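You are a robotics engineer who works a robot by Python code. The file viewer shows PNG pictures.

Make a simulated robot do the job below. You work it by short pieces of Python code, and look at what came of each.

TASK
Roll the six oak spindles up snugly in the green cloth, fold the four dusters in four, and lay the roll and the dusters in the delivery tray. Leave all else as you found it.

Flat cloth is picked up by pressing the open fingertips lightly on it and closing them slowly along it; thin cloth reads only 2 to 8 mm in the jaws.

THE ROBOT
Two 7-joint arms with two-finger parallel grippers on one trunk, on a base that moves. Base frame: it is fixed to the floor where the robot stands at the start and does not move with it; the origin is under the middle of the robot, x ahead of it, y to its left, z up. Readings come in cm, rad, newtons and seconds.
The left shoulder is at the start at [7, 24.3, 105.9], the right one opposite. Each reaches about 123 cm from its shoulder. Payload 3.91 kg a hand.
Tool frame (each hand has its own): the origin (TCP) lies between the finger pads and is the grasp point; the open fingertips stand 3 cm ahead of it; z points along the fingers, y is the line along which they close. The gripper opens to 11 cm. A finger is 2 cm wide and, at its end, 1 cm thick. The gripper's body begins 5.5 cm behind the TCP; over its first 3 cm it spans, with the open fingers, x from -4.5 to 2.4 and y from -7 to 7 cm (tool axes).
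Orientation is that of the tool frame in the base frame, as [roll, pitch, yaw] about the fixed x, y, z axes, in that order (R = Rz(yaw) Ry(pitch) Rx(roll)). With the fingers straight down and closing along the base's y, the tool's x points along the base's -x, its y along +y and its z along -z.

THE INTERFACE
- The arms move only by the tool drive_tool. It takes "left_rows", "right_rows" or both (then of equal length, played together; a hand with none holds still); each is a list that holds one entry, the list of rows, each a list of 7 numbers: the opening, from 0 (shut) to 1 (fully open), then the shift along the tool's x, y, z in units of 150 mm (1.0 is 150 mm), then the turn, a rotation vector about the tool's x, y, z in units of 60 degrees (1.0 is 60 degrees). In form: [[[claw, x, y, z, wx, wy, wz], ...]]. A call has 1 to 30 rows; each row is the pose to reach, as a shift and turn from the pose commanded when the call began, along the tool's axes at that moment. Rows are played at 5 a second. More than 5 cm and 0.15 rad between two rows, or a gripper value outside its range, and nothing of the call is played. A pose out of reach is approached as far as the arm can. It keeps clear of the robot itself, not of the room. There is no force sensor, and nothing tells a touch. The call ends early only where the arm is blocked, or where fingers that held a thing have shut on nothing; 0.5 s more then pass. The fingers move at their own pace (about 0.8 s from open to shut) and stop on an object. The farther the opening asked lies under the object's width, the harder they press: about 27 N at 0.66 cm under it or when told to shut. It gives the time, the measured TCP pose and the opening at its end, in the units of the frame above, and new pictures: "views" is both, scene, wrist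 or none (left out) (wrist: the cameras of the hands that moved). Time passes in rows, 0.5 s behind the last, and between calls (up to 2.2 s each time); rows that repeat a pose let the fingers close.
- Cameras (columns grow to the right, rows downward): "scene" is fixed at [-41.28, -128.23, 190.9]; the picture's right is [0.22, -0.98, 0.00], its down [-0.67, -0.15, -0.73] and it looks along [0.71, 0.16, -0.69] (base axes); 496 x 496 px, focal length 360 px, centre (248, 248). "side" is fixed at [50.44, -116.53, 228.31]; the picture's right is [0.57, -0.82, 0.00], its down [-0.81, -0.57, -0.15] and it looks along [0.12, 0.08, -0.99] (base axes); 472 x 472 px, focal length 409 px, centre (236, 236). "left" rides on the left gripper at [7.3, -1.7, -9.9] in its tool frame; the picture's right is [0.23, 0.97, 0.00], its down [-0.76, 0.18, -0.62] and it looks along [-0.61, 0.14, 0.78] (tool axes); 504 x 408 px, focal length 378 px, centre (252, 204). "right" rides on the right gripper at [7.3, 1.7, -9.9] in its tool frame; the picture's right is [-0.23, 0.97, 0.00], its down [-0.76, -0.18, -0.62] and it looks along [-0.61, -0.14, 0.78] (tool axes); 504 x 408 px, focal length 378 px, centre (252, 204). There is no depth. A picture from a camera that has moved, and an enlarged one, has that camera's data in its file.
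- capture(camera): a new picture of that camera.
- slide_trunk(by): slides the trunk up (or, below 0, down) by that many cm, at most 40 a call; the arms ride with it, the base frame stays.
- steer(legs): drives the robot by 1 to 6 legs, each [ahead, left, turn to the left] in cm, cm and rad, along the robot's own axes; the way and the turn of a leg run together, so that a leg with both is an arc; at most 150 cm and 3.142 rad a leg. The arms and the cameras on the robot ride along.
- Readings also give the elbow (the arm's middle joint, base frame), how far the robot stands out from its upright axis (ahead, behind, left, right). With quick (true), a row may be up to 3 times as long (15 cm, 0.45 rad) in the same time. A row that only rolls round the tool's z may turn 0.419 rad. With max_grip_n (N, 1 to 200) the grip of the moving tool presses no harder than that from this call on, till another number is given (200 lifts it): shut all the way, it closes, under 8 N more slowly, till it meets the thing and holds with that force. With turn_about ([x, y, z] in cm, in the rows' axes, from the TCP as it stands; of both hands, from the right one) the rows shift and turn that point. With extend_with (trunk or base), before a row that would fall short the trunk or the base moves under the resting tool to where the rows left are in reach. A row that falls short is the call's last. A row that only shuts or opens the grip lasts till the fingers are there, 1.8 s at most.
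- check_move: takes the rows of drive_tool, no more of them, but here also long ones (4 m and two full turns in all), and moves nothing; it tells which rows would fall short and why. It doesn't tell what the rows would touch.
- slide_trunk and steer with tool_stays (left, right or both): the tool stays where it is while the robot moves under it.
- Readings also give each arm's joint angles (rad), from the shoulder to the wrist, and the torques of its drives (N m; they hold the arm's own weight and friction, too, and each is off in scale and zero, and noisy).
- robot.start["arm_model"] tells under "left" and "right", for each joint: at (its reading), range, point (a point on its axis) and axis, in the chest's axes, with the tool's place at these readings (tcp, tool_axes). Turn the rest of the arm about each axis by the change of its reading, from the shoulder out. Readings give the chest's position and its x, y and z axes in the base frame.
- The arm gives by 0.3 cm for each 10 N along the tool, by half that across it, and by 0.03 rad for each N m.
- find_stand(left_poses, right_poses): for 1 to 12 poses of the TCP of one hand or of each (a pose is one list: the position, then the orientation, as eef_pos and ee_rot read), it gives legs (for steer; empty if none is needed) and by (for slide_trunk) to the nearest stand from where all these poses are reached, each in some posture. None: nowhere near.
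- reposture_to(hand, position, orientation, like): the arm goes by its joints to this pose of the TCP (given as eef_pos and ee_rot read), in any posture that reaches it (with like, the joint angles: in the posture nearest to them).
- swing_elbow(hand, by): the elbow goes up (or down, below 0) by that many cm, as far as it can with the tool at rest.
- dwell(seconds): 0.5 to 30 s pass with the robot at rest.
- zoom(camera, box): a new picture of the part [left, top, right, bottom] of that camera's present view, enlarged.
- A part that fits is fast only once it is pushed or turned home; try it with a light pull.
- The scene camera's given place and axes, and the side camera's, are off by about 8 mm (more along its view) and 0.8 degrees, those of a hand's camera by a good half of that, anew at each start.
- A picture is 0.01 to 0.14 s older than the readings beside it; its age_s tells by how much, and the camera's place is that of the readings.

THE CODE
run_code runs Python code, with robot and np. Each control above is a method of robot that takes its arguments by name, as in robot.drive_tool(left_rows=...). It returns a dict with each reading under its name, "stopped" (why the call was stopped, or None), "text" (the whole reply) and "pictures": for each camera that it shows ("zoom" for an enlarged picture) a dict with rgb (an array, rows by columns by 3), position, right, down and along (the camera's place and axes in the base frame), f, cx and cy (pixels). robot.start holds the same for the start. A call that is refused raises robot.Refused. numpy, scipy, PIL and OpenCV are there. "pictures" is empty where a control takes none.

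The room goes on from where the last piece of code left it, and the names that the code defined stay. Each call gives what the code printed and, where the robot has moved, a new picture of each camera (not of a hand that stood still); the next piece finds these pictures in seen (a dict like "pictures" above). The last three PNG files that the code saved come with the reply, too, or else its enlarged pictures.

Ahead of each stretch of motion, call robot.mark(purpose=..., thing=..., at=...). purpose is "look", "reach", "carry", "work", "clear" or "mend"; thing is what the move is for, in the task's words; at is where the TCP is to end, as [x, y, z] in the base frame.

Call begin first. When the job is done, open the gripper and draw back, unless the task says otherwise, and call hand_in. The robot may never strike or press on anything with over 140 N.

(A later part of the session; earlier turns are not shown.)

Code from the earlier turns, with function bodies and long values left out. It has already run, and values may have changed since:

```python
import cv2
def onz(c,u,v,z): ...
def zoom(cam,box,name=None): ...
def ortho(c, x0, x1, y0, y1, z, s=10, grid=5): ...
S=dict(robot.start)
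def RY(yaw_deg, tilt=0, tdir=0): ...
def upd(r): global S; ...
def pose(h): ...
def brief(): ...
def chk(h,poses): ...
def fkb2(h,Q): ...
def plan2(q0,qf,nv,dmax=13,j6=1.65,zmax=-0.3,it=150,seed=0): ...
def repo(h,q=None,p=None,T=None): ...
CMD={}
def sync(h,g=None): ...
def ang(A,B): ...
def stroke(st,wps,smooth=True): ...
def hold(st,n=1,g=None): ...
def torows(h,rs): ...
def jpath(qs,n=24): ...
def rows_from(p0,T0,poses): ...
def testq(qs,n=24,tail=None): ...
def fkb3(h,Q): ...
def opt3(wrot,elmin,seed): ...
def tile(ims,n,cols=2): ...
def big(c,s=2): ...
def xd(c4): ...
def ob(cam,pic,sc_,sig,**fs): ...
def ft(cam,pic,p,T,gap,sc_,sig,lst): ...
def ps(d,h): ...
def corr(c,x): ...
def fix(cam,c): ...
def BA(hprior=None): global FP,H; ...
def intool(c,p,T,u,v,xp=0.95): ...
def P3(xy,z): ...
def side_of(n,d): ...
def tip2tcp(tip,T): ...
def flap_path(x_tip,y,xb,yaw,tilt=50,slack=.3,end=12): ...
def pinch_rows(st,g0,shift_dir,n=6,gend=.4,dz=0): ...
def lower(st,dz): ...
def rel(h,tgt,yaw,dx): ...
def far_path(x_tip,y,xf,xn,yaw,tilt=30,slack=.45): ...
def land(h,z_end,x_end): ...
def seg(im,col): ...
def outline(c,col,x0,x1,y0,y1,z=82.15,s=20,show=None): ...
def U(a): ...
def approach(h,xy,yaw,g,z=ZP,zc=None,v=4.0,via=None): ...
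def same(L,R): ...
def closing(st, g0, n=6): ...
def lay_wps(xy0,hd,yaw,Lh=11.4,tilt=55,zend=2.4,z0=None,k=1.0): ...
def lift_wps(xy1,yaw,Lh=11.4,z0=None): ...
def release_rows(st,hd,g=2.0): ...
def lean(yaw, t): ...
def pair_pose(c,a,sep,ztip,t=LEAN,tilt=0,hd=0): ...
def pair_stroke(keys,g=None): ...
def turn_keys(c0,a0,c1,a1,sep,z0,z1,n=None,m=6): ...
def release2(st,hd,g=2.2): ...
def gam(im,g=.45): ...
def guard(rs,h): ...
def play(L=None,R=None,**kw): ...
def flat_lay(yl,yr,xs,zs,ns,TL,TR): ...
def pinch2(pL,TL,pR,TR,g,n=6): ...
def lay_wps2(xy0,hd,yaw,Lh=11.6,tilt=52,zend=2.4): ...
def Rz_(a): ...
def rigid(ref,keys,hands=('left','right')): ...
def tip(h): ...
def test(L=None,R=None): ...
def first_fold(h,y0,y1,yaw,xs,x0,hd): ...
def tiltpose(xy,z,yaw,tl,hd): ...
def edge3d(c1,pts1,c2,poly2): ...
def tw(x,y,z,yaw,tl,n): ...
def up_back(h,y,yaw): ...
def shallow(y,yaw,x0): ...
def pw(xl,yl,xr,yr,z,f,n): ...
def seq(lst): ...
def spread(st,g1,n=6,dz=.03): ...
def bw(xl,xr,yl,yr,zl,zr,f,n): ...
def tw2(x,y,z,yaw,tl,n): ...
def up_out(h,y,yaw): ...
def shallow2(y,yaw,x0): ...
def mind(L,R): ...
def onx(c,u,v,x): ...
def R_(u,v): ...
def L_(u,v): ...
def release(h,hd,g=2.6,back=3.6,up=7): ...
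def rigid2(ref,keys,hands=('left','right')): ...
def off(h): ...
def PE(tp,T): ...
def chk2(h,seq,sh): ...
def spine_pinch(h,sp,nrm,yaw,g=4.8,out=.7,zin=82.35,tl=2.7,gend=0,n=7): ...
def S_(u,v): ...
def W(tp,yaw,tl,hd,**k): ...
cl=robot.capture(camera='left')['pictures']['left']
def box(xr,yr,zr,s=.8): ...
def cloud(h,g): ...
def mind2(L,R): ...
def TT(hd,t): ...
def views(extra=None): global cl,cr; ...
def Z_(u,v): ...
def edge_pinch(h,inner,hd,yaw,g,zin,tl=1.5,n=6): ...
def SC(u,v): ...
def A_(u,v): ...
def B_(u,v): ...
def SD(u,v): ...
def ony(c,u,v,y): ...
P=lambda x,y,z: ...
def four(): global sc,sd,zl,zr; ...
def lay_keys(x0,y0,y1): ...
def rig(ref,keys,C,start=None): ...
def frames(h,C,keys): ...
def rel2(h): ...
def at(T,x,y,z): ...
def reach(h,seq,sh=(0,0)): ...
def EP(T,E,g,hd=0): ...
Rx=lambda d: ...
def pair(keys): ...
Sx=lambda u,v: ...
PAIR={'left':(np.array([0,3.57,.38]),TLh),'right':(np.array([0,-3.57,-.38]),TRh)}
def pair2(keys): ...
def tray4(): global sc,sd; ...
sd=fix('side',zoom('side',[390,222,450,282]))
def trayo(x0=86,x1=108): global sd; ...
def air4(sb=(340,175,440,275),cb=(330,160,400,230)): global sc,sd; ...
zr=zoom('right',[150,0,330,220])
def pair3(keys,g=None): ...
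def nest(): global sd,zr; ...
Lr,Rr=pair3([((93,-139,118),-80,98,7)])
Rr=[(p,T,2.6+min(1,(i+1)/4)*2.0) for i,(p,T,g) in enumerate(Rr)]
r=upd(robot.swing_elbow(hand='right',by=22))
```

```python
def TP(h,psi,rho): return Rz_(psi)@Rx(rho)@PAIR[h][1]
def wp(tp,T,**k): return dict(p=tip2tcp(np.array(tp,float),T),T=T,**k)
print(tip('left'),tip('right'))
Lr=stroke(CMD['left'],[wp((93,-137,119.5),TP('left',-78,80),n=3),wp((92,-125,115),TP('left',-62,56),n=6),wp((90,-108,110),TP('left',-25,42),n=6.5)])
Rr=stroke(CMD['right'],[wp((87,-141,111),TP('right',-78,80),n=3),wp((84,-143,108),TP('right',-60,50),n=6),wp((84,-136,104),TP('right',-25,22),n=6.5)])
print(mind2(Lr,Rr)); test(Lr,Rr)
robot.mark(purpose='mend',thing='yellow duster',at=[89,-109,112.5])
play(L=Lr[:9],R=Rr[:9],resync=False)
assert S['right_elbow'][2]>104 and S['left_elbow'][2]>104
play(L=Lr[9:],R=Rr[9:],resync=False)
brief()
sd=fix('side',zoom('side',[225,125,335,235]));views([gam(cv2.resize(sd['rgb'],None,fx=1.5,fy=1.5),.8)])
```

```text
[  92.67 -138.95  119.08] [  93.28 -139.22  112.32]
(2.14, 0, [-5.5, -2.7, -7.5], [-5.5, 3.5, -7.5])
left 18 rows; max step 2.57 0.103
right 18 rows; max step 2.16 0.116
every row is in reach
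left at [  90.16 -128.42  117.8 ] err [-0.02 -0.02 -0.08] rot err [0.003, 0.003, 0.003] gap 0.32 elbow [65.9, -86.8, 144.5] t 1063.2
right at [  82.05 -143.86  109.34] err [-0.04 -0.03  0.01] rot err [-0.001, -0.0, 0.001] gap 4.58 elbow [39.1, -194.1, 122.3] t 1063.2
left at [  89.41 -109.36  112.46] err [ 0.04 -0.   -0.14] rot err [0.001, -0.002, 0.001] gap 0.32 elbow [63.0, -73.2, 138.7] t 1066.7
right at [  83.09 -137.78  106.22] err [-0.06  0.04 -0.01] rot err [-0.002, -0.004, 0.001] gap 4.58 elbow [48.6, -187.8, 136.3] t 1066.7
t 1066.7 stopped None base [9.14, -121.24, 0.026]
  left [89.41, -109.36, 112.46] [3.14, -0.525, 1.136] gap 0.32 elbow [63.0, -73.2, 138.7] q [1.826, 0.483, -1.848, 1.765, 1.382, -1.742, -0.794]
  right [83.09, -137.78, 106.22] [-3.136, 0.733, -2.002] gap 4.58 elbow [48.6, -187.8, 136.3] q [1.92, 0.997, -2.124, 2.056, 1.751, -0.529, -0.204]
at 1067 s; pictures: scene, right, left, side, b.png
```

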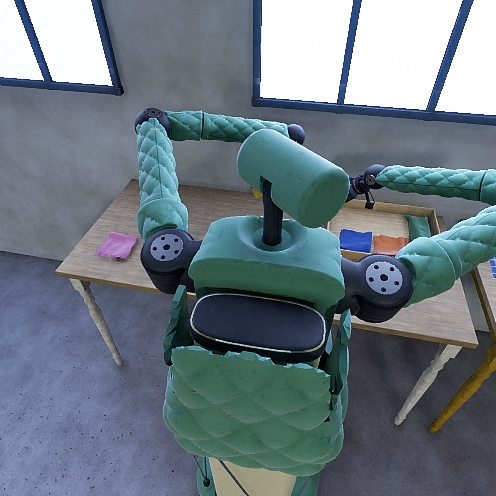

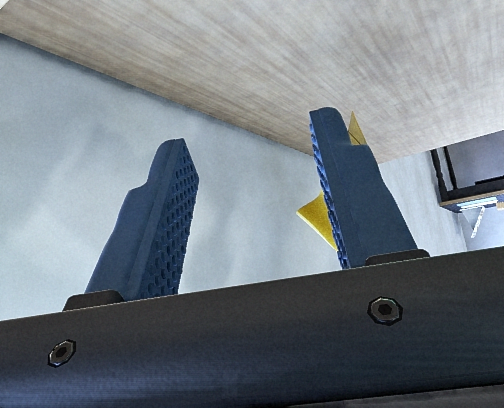

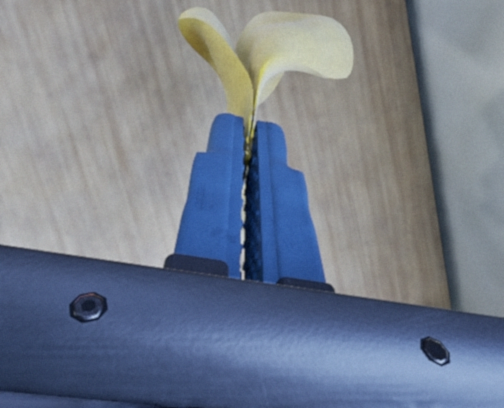

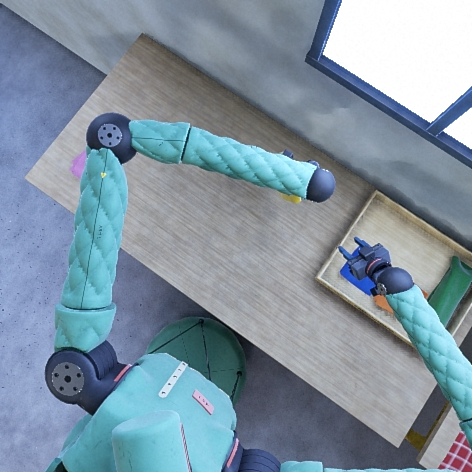

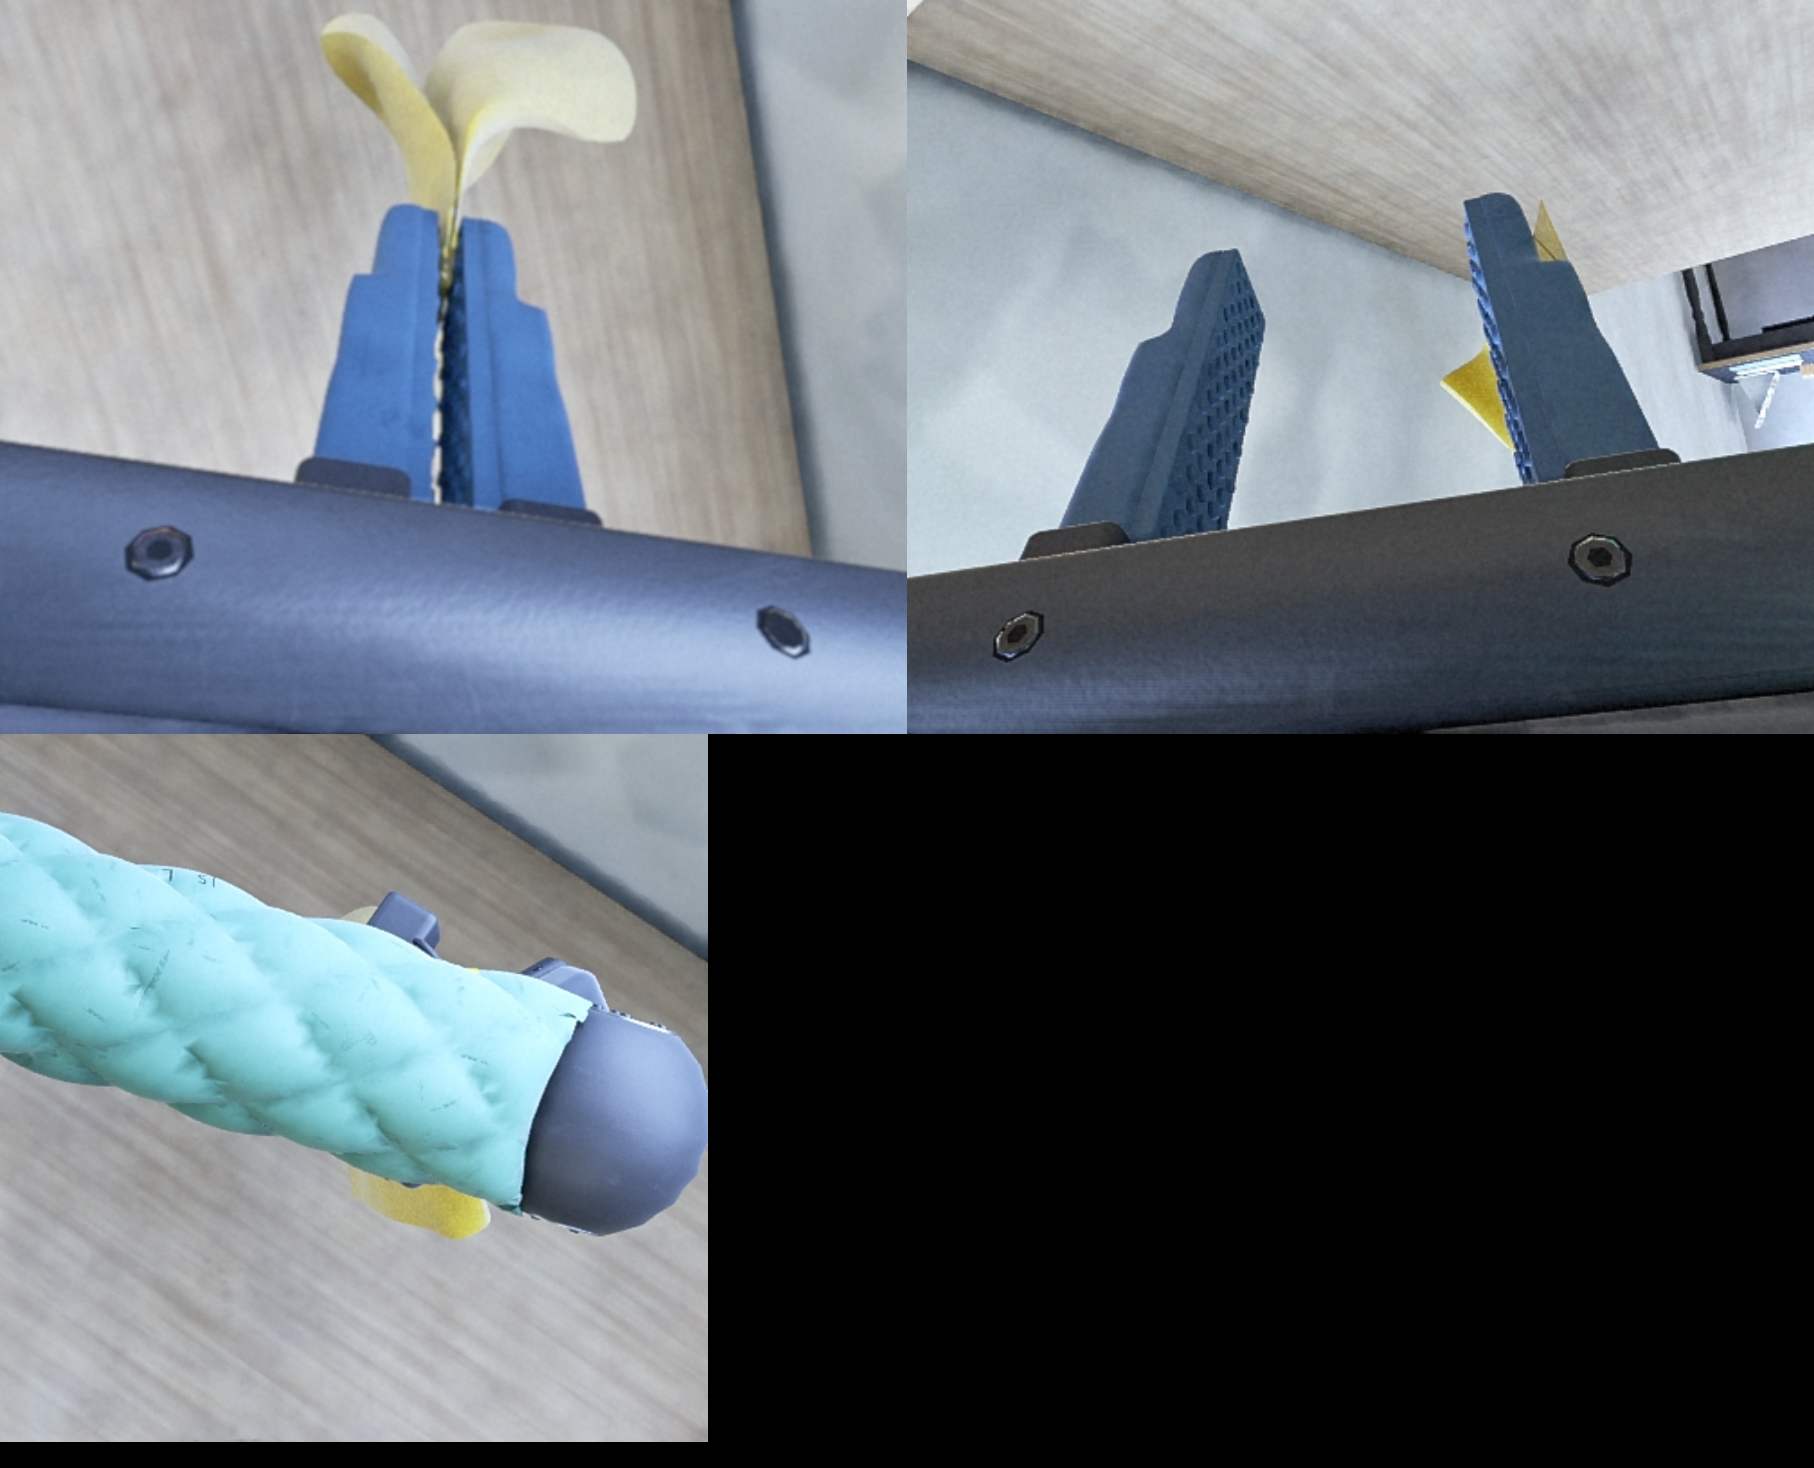

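```python
TLd=lambda t:TT(180,t)@lean(90,-12)
Lr=stroke(CMD['left'],[wp((96,-92,104),TLd(4),n=6),wp((96,-88,99),TLd(8),n=2.2),wp((92,-88,96),TLd(14),n=2),wp((85,-88,91),TLd(26),n=3),wp((78.5,-88,85),TLd(42),n=3.5)])
st=CMD['left'];CMD['left']=Lr[-1];Lr+=release('left',180,g=2.4,back=3.6,up=7);CMD['left']=st
Lr+=stroke(Lr[-1],[wp((74,-70,98),RY(90,25,110),g=3.3,n=7)])
Rr=stroke(CMD['right'],[wp((88,-125,102),lean(-95,20),n=8),wp((92,-112,98),lean(-90,12),g=3.6,n=12)])
Rr+=hold(Rr[-1],8)+stroke(Rr[-1],[wp((93,-95,94),lean(-90,10),n=8)])
Lr,Rr=same(Lr,Rr)
print(mind2(Lr,Rr)); test(Lr,Rr)
```

```text
(19.33, 0, [-5.5, 2.7, -13.0], [-5.5, 3.5, -7.5])
left 40 rows; max step 3.08 0.12
right 40 rows; max step 2.2 0.065
every row is in reach
at 1067 s; pictures: scene, side
```

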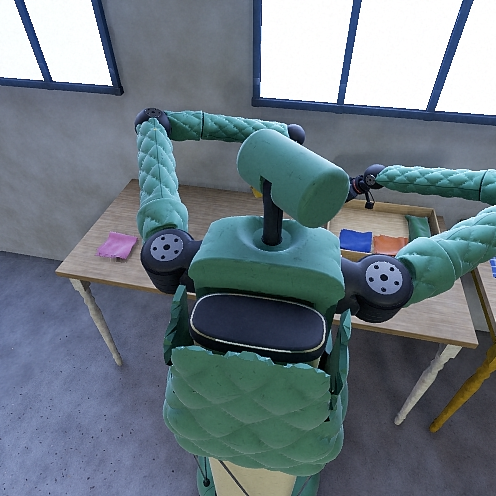

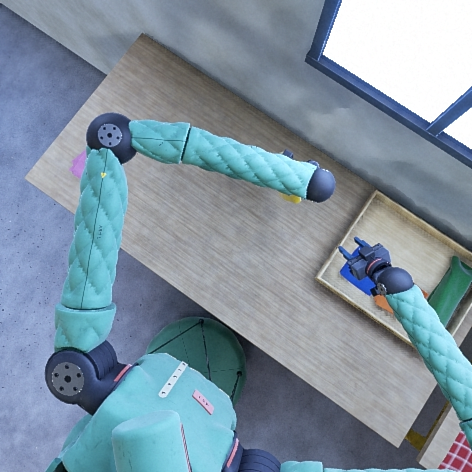

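```python
robot.mark(purpose='mend',thing='yellow duster',at=[76.5,-88,87.2])
play(L=Lr[:20],R=Rr[:20],resync=False)
assert S['right_elbow'][2]>104 and S['left_elbow'][2]>104
play(L=Lr[20:],R=Rr[20:],resync=False)
sd=fix('side',zoom('side',[165,130,265,230]));views([gam(ortho(sd,70,102,-104,-72,82.4,s=23,grid=2),.9),gam(ortho(robot.capture(camera='right')['pictures']['right'],70,102,-104,-72,82.4,s=23,grid=2),.9)])
```

```text
left at [ 76.67 -88.82  87.03] err [ 0.08 -0.2  -0.2 ] rot err [0.001, 0.005, -0.001] gap 0.32 elbow [44.2, -51.0, 121.0] t 1072.2
right at [  91.57 -113.78  101.09] err [-0.09 -0.04 -0.17] rot err [-0.005, -0.003, -0.001] gap 3.68 elbow [67.7, -158.8, 139.1] t 1072.2
left at [ 73.61 -68.97 100.45] err [ 0.04 -0.16 -0.27] rot err [-0.006, -0.004, -0.0] gap 3.33 elbow [24.2, -43.0, 127.0] t 1077.0
right at [ 92.88 -95.53  96.74] err [-0.12 -0.01 -0.21] rot err [-0.002, 0.002, 0.004] gap 3.68 elbow [70.4, -141.1, 134.0] t 1077.0
at 1077 s; pictures: scene, right, left, side, b.png
```

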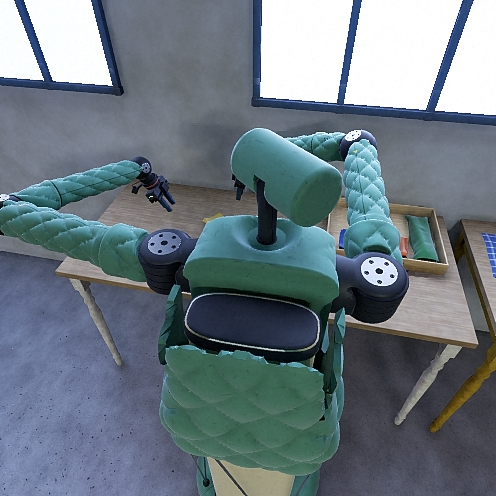

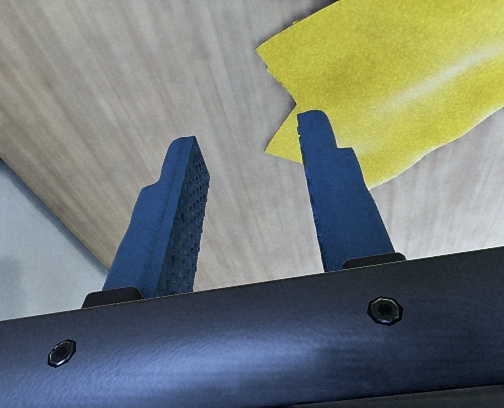

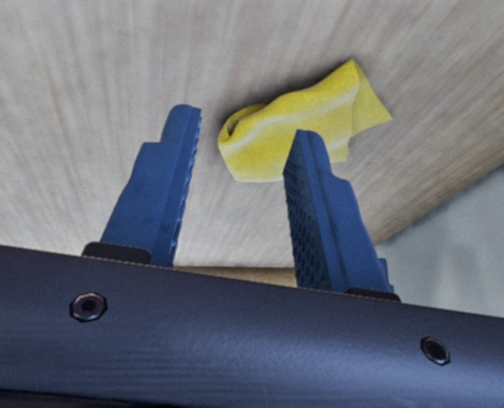

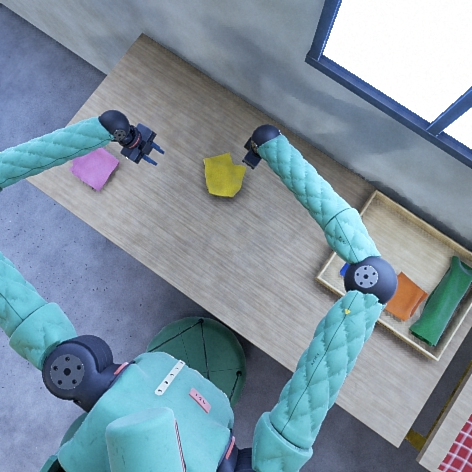

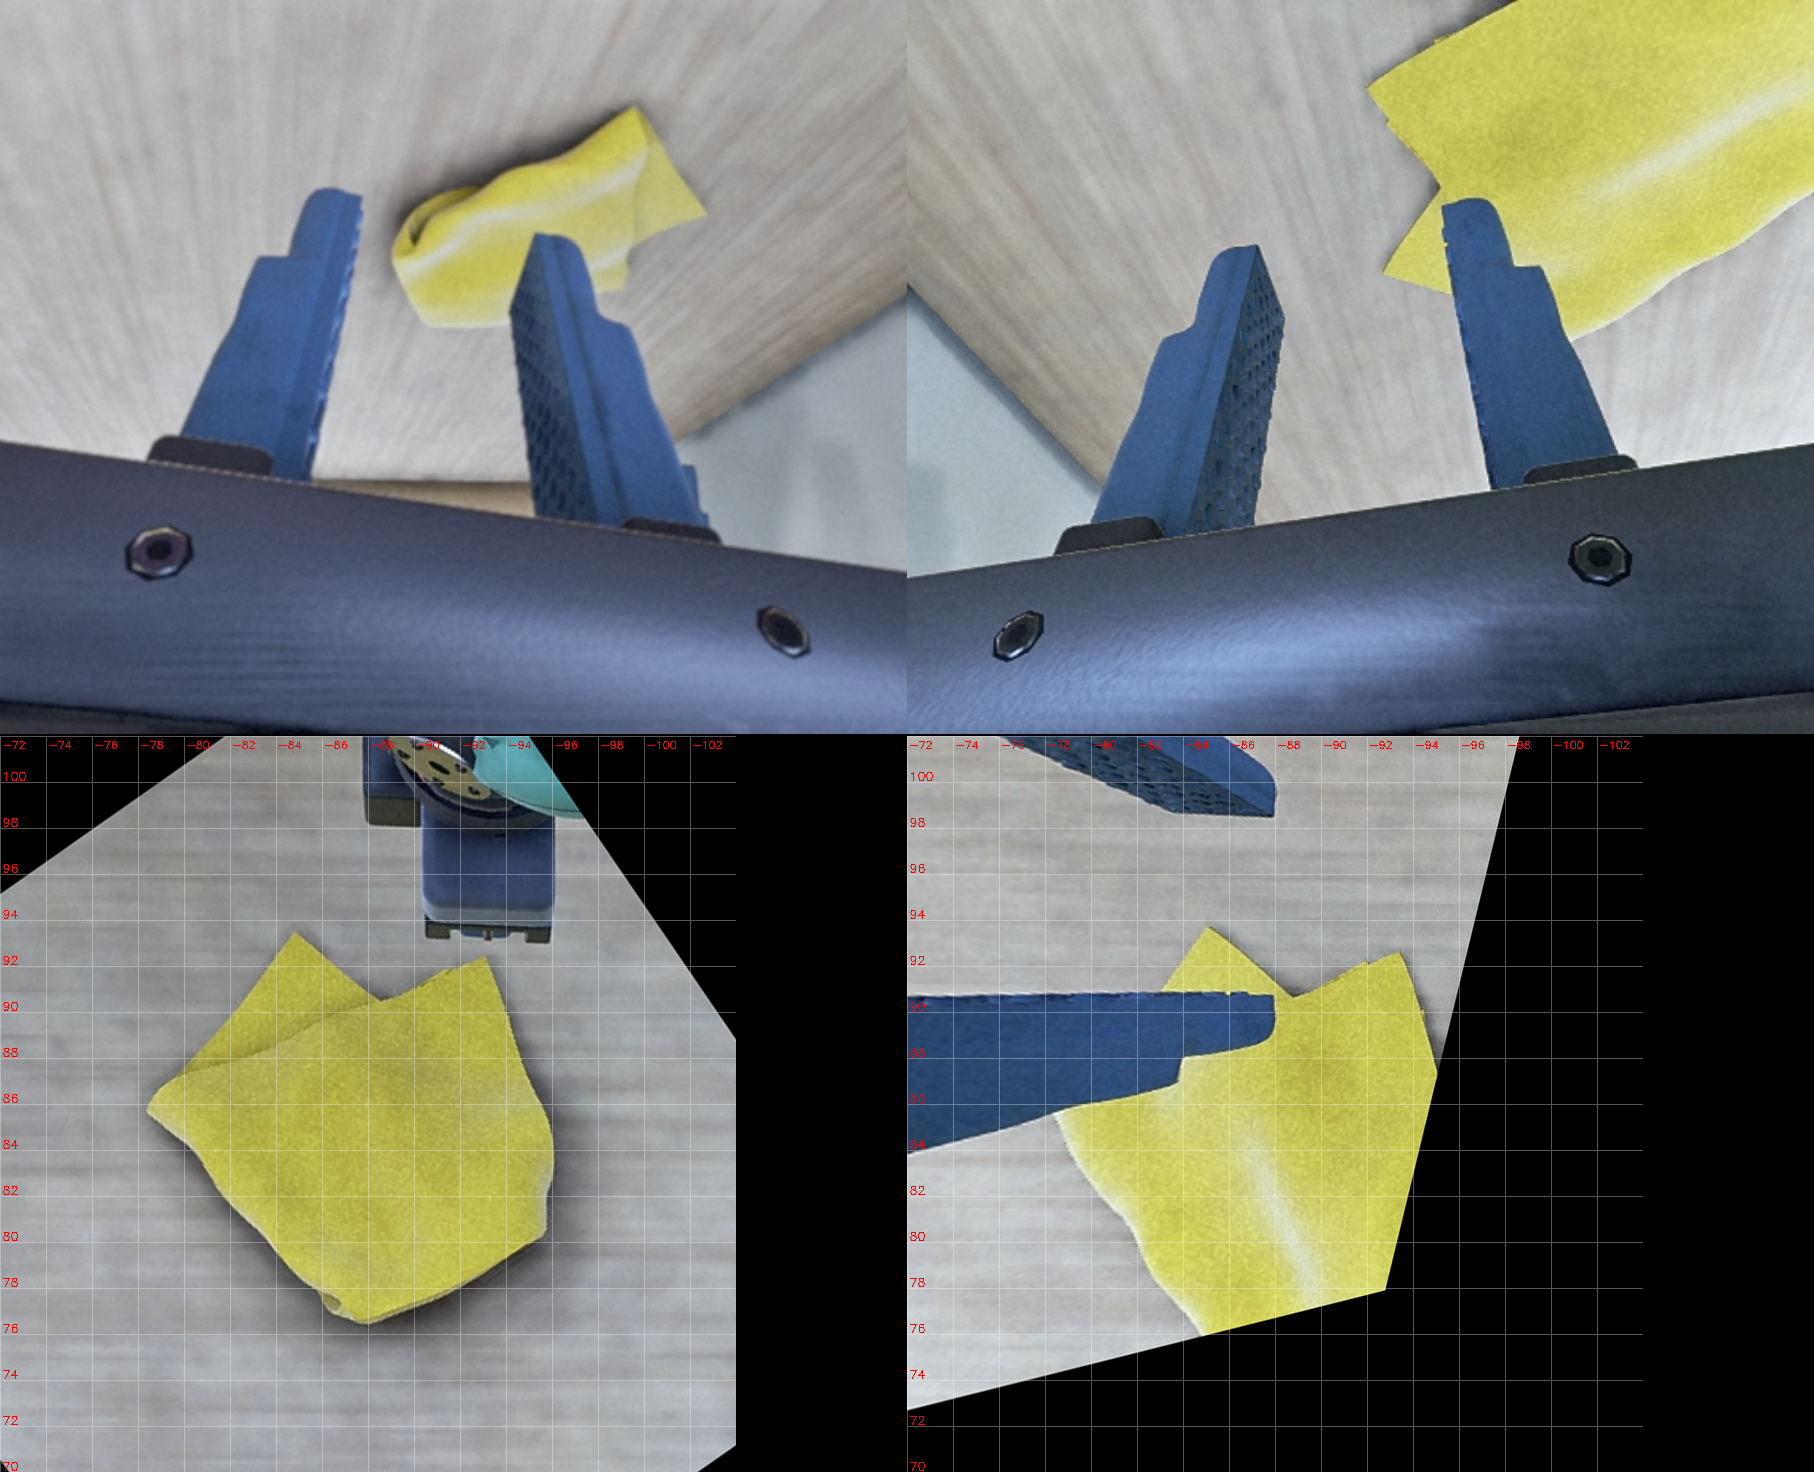

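```python
sync('left',3.3);sync('right',3.6)
K=np.array([93.6,-85.0]);e=U(141);nn=U(231);Tp=lean(51,12);c=K+2.9*e+1.35*nn;print(c)
Lr=stroke(CMD['left'],[wp((86,-79,92),lean(62,14),n=5),wp((*c,85.5),Tp,g=3.6,n=4)])
Rr=stroke(CMD['right'],[wp((86,-104,98),lean(-90,40),g=3.3,n=6),wp((84,-106,98),lean(-90,55),n=3)])
print(mind2(Lr,Rr)); test(Lr,Rr)
robot.mark(purpose='reach',thing='yellow duster',at=Lr[-1][0].round(1).tolist())
play(L=Lr,R=Rr,resync=False)
views([gam(ortho(robot.capture(camera='left')['pictures']['left'],82,98,-94,-76,82.12,s=42,grid=1),.9)])
```

```text
[ 90.5  -84.22]
(17.22, 10, [-5.5, 3.5, -7.5], [-1.0, -2.7, 3.0])
left 11 rows; max step 3.35 0.111
right 11 rows; max step 2.16 0.088
every row is in reach
left at [ 90.82 -83.68  88.29] err [-0.07  0.06 -0.14] rot err [0.002, 0.003, 0.001] gap 3.62 elbow [52.0, -56.49, 125.1] t 1079.7
right at [  83.97 -108.47   99.67] err [-0.03 -0.01 -0.05] rot err [-0.005, -0.0, -0.004] gap 3.39 elbow [64.9, -169.4, 123.6] t 1079.7
at 1080 s; pictures: scene, right, left, side, b.png
```

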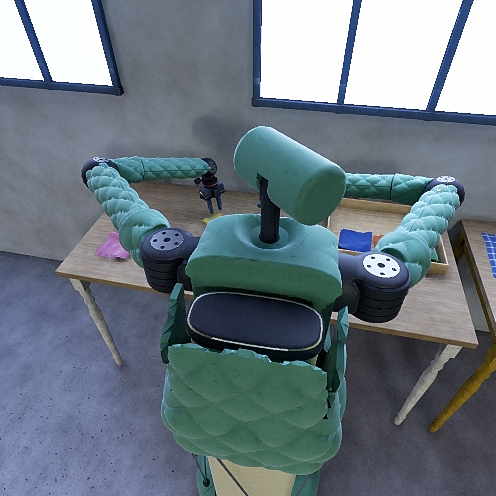

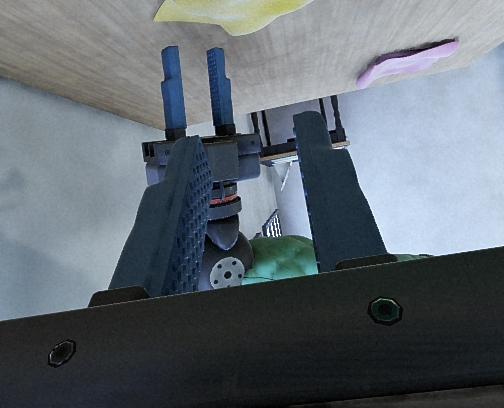

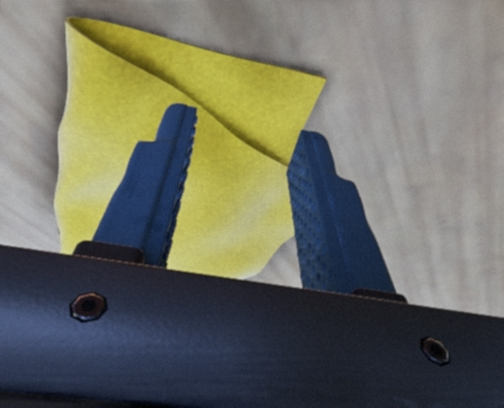

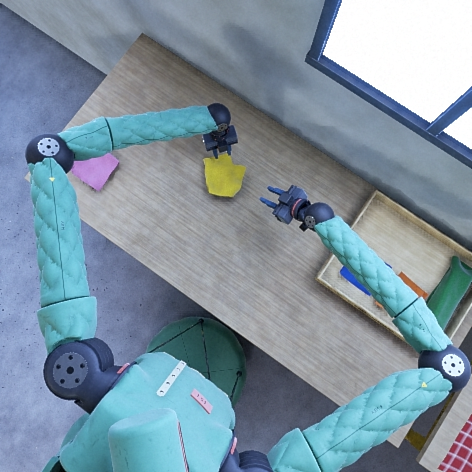

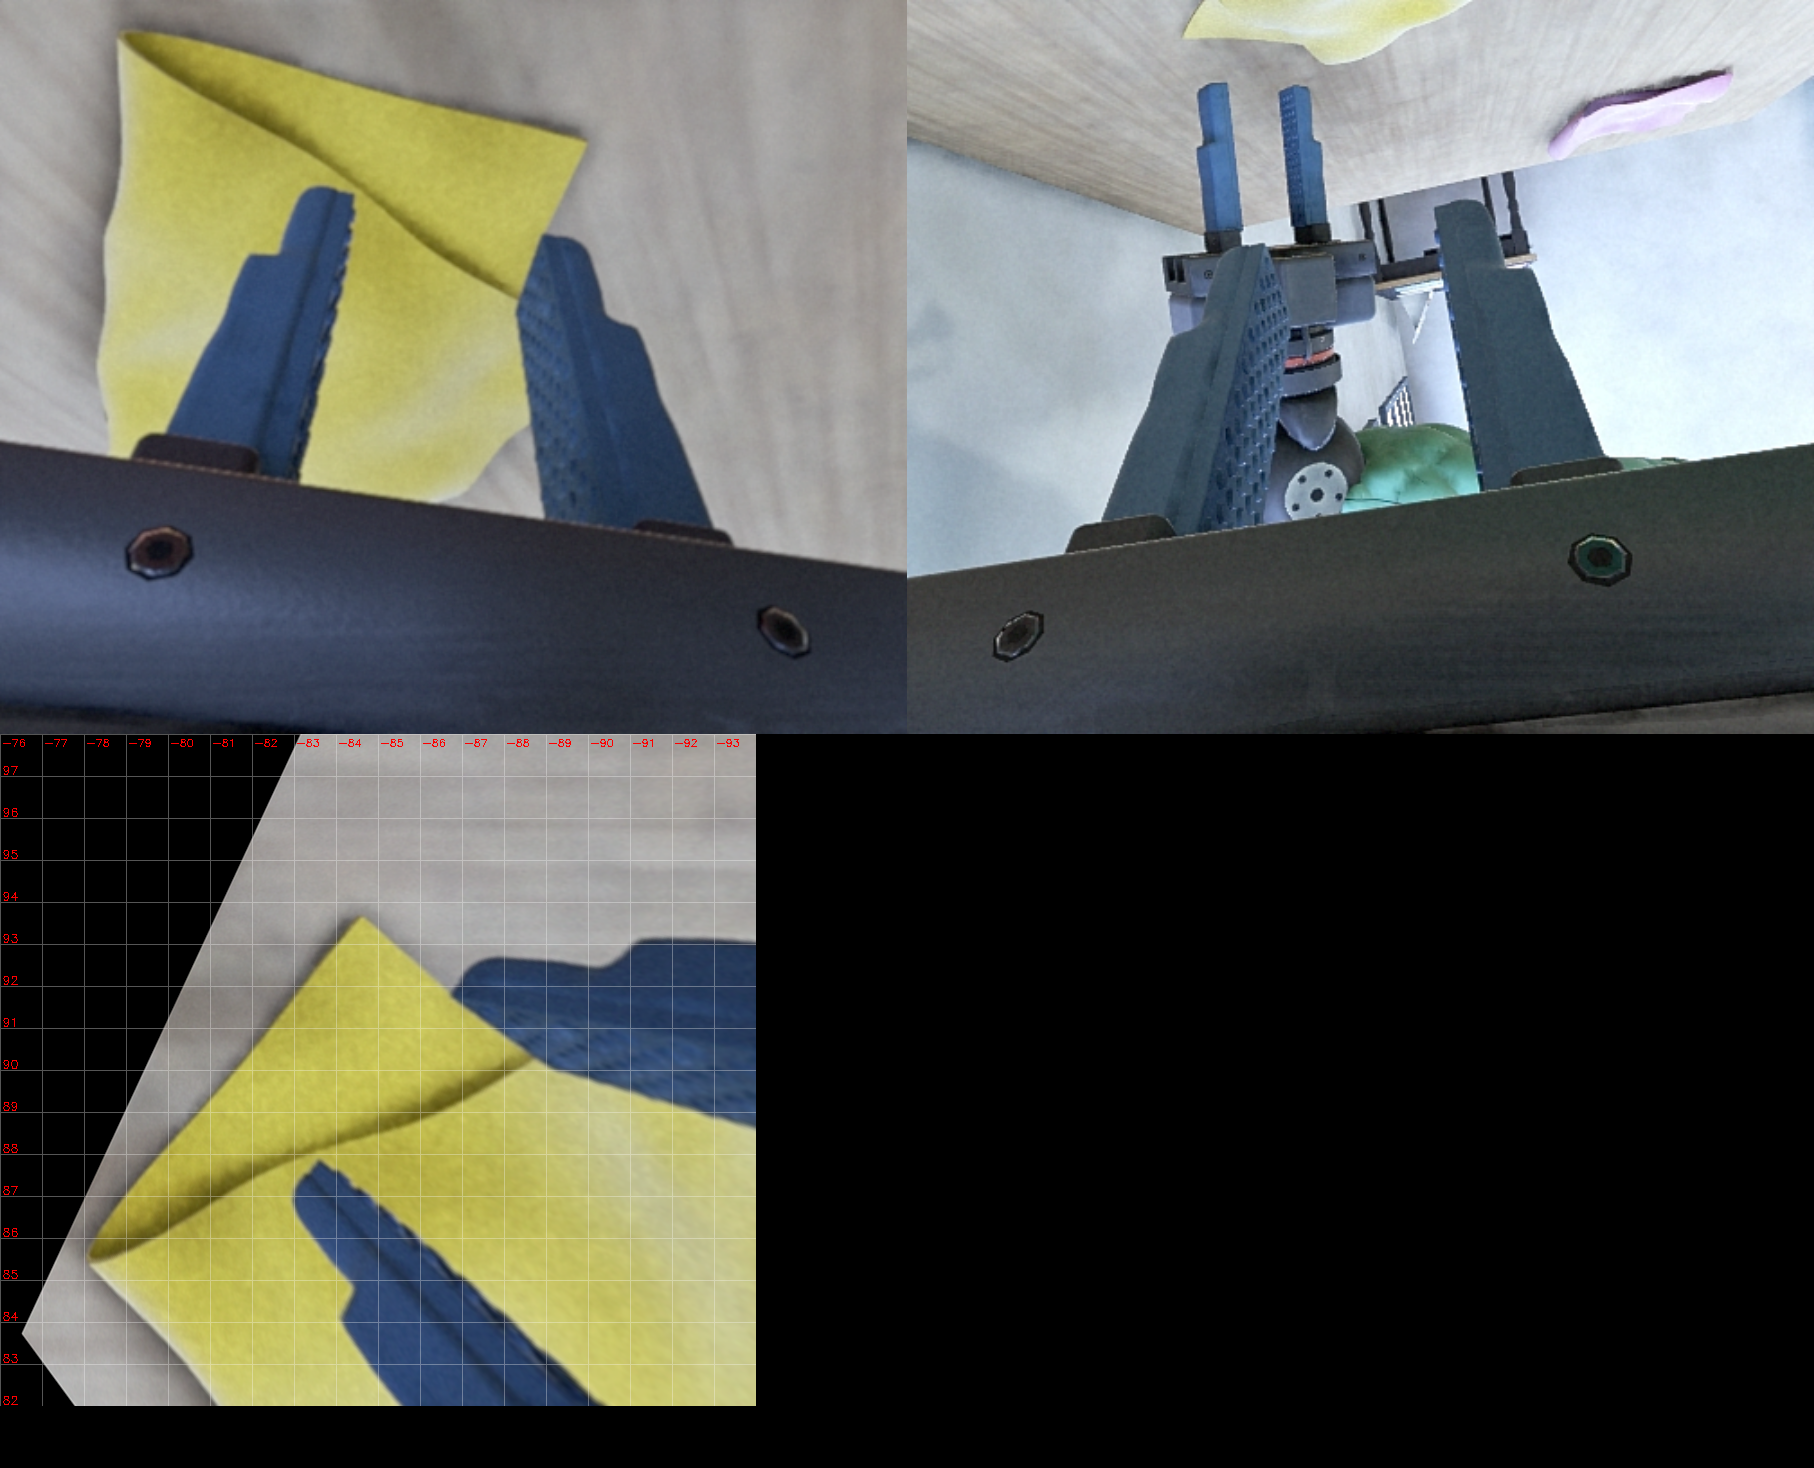

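```python
K=np.array([93.6,-84.7]);e=U(140.5);nn=U(230.5);Tp=lean(50.5,13);c=K+2.45*e+1.35*nn;g=3.1;dz=.2
Lr=stroke(CMD['left'],[wp((*c,83.2+dz),Tp,g=g,n=2.5),wp((*c,82.04+dz),Tp,n=2)])
Lr+=[(Lr[-1][0],Tp,g*(1-i/6)) for i in range(1,7)];Lr+=hold(Lr[-1],1)
robot.mark(purpose='reach',thing='yellow duster',at=Lr[-1][0].round(1).tolist())
play(L=Lr,resync=False)
zl=zoom('left',[170,50,330,190]);views([gam(cv2.resize(zl['rgb'],None,fx=1.6,fy=1.6),1)])
```

```text
left at [ 91.32 -83.55  85.3 ] err [0.04 0.11 0.14] rot err [-0.002, -0.003, 0.0] gap 0.0 elbow [52.6, -57.2, 123.2] t 1082.9
at 1083 s; pictures: scene, left, side, b.png
```

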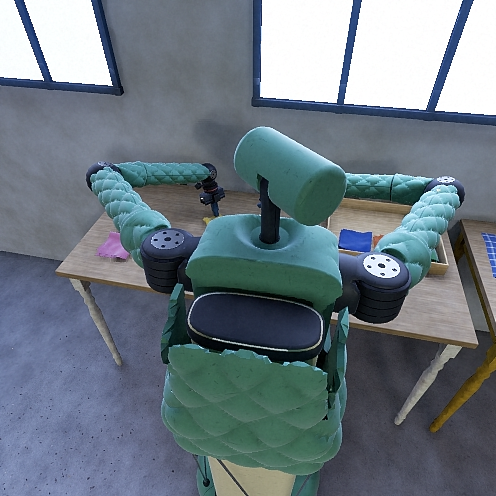

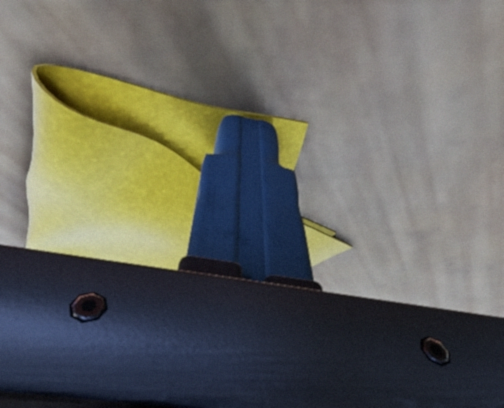

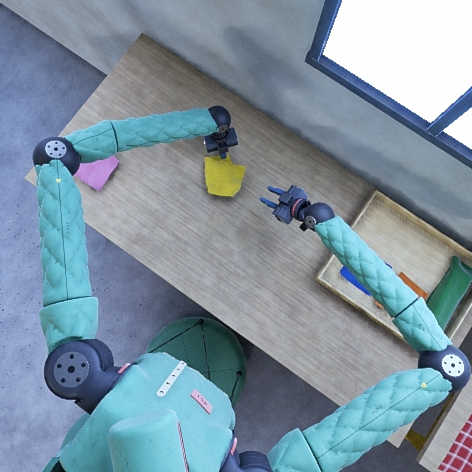

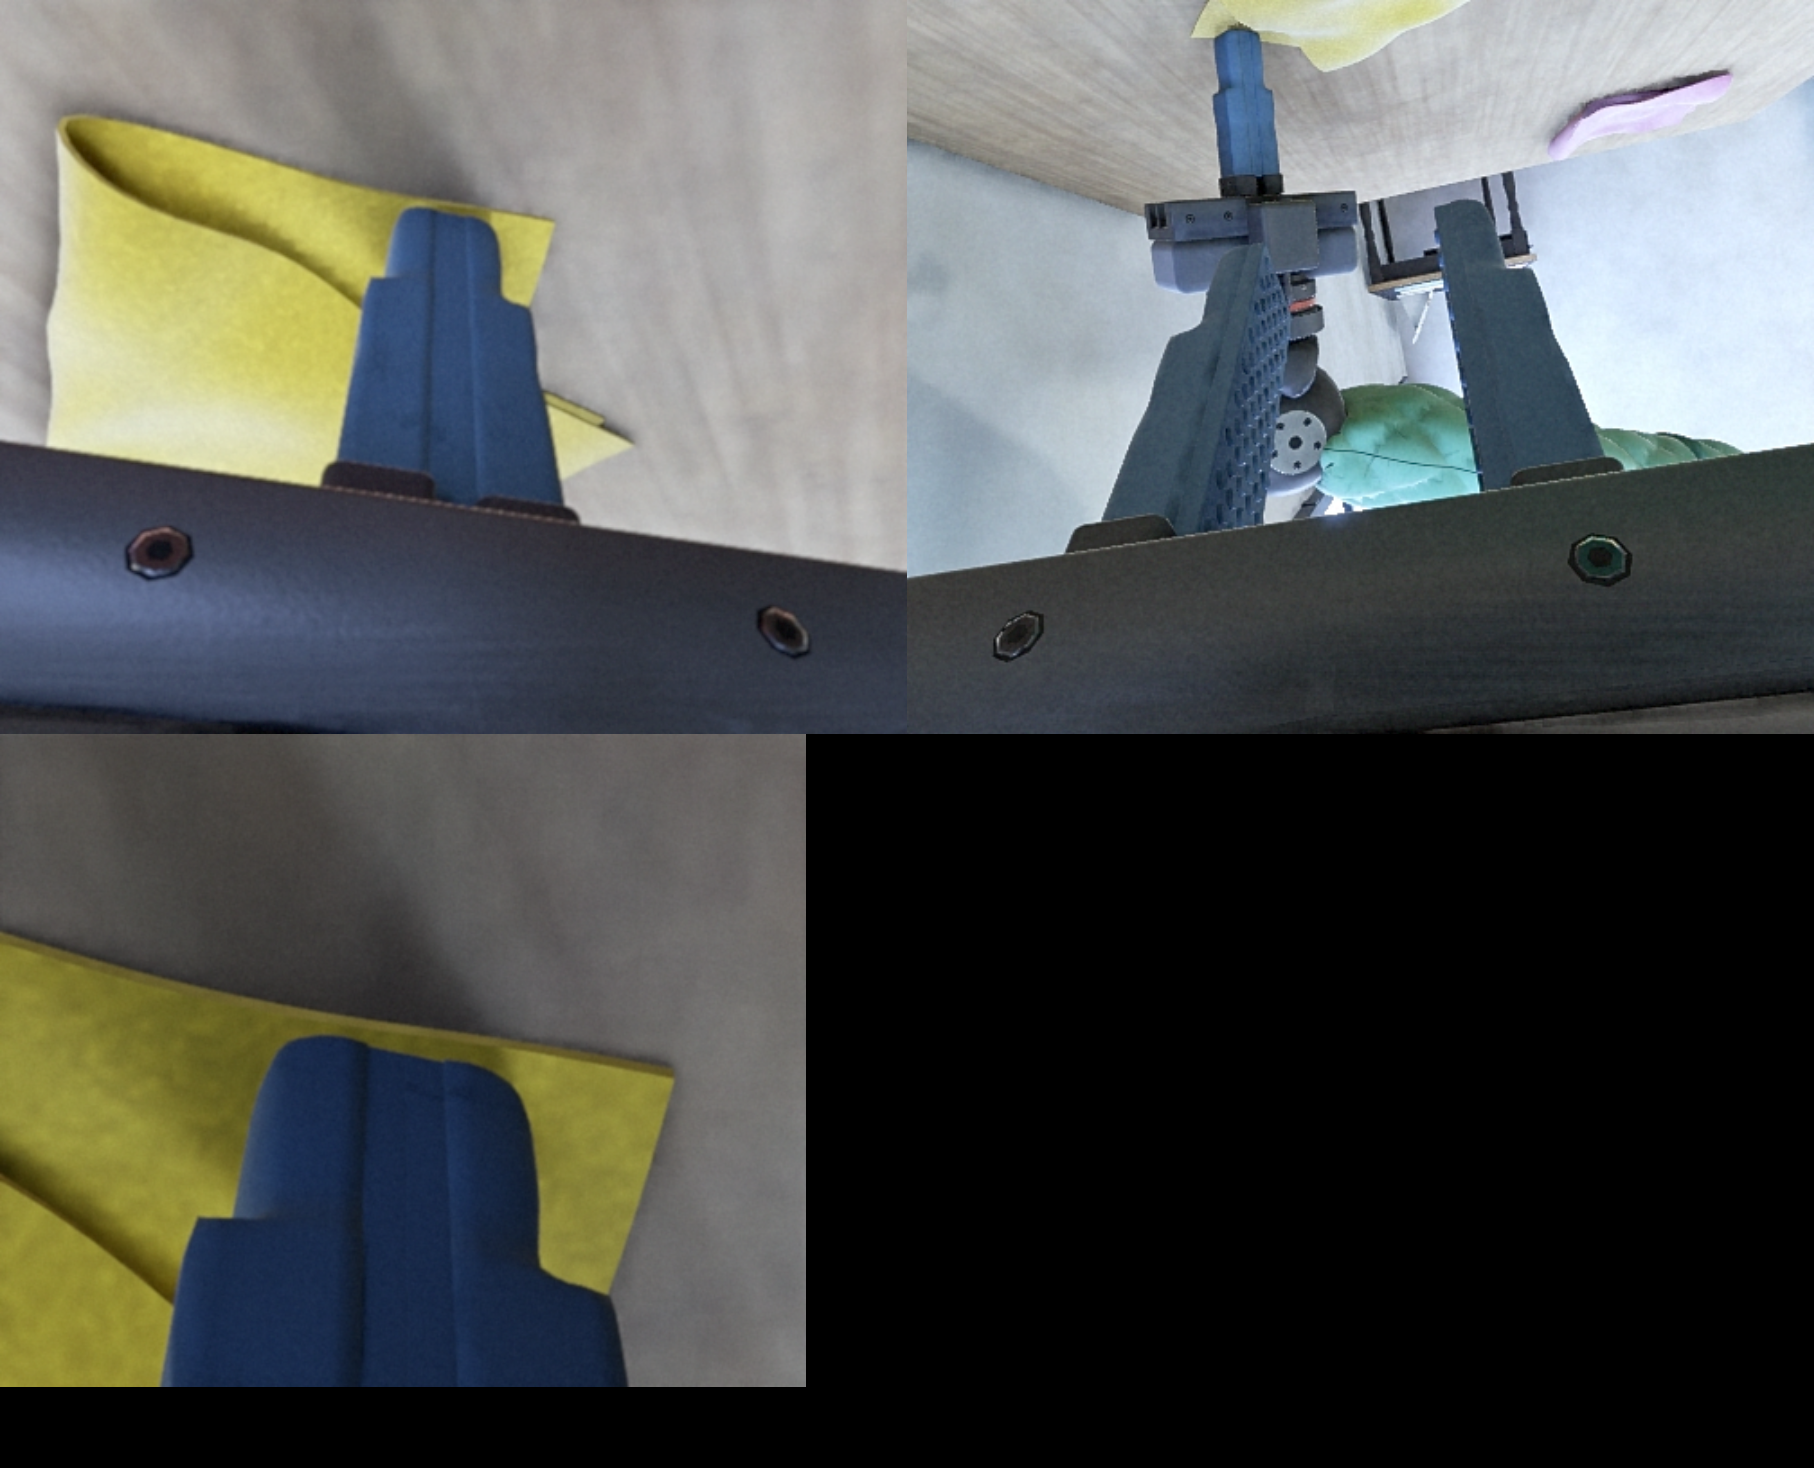

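```python
K=onz(cl,*L_(553,221),82.12)[:2];K2=onz(cl,*L_(330,185),82.12)[:2];print(K,K2)
e=(K2-K)/np.linalg.norm(K2-K);hd=np.degrees(np.arctan2(e[1],e[0]));nn=U(hd+90);print(hd)
Tp=lean(hd-90,11);g=4.3;c=K+(0.95+g/2)*e+1.55*nn
Lr=stroke(CMD['left'],[dict(d=[0,0,1.0],n=2),wp((*c,83.4),Tp,g=g,n=4),wp((*c,82.1),Tp,n=2.5)])
Lr+=[(Lr[-1][0],Tp,g*(1-i/8)) for i in range(1,9)];Lr+=hold(Lr[-1],1)
robot.mark(purpose='mend',thing='yellow duster',at=Lr[-1][0].round(1).tolist())
play(L=Lr,resync=False)
zl=zoom('left',[170,50,330,190]);views([gam(cv2.resize(zl['rgb'],None,fx=1.6,fy=1.6),1)])
```

```text
[ 93.31 -84.11] [ 89.62 -81.44]
144.1931043116413
left at [ 90.26 -83.01  85.29] err [0.03 0.08 0.25] rot err [0.002, -0.001, 0.0] gap 0.55 elbow [51.6, -56.3, 123.8] t 1092.0
at 1092 s; pictures: scene, left, side, b.png
```

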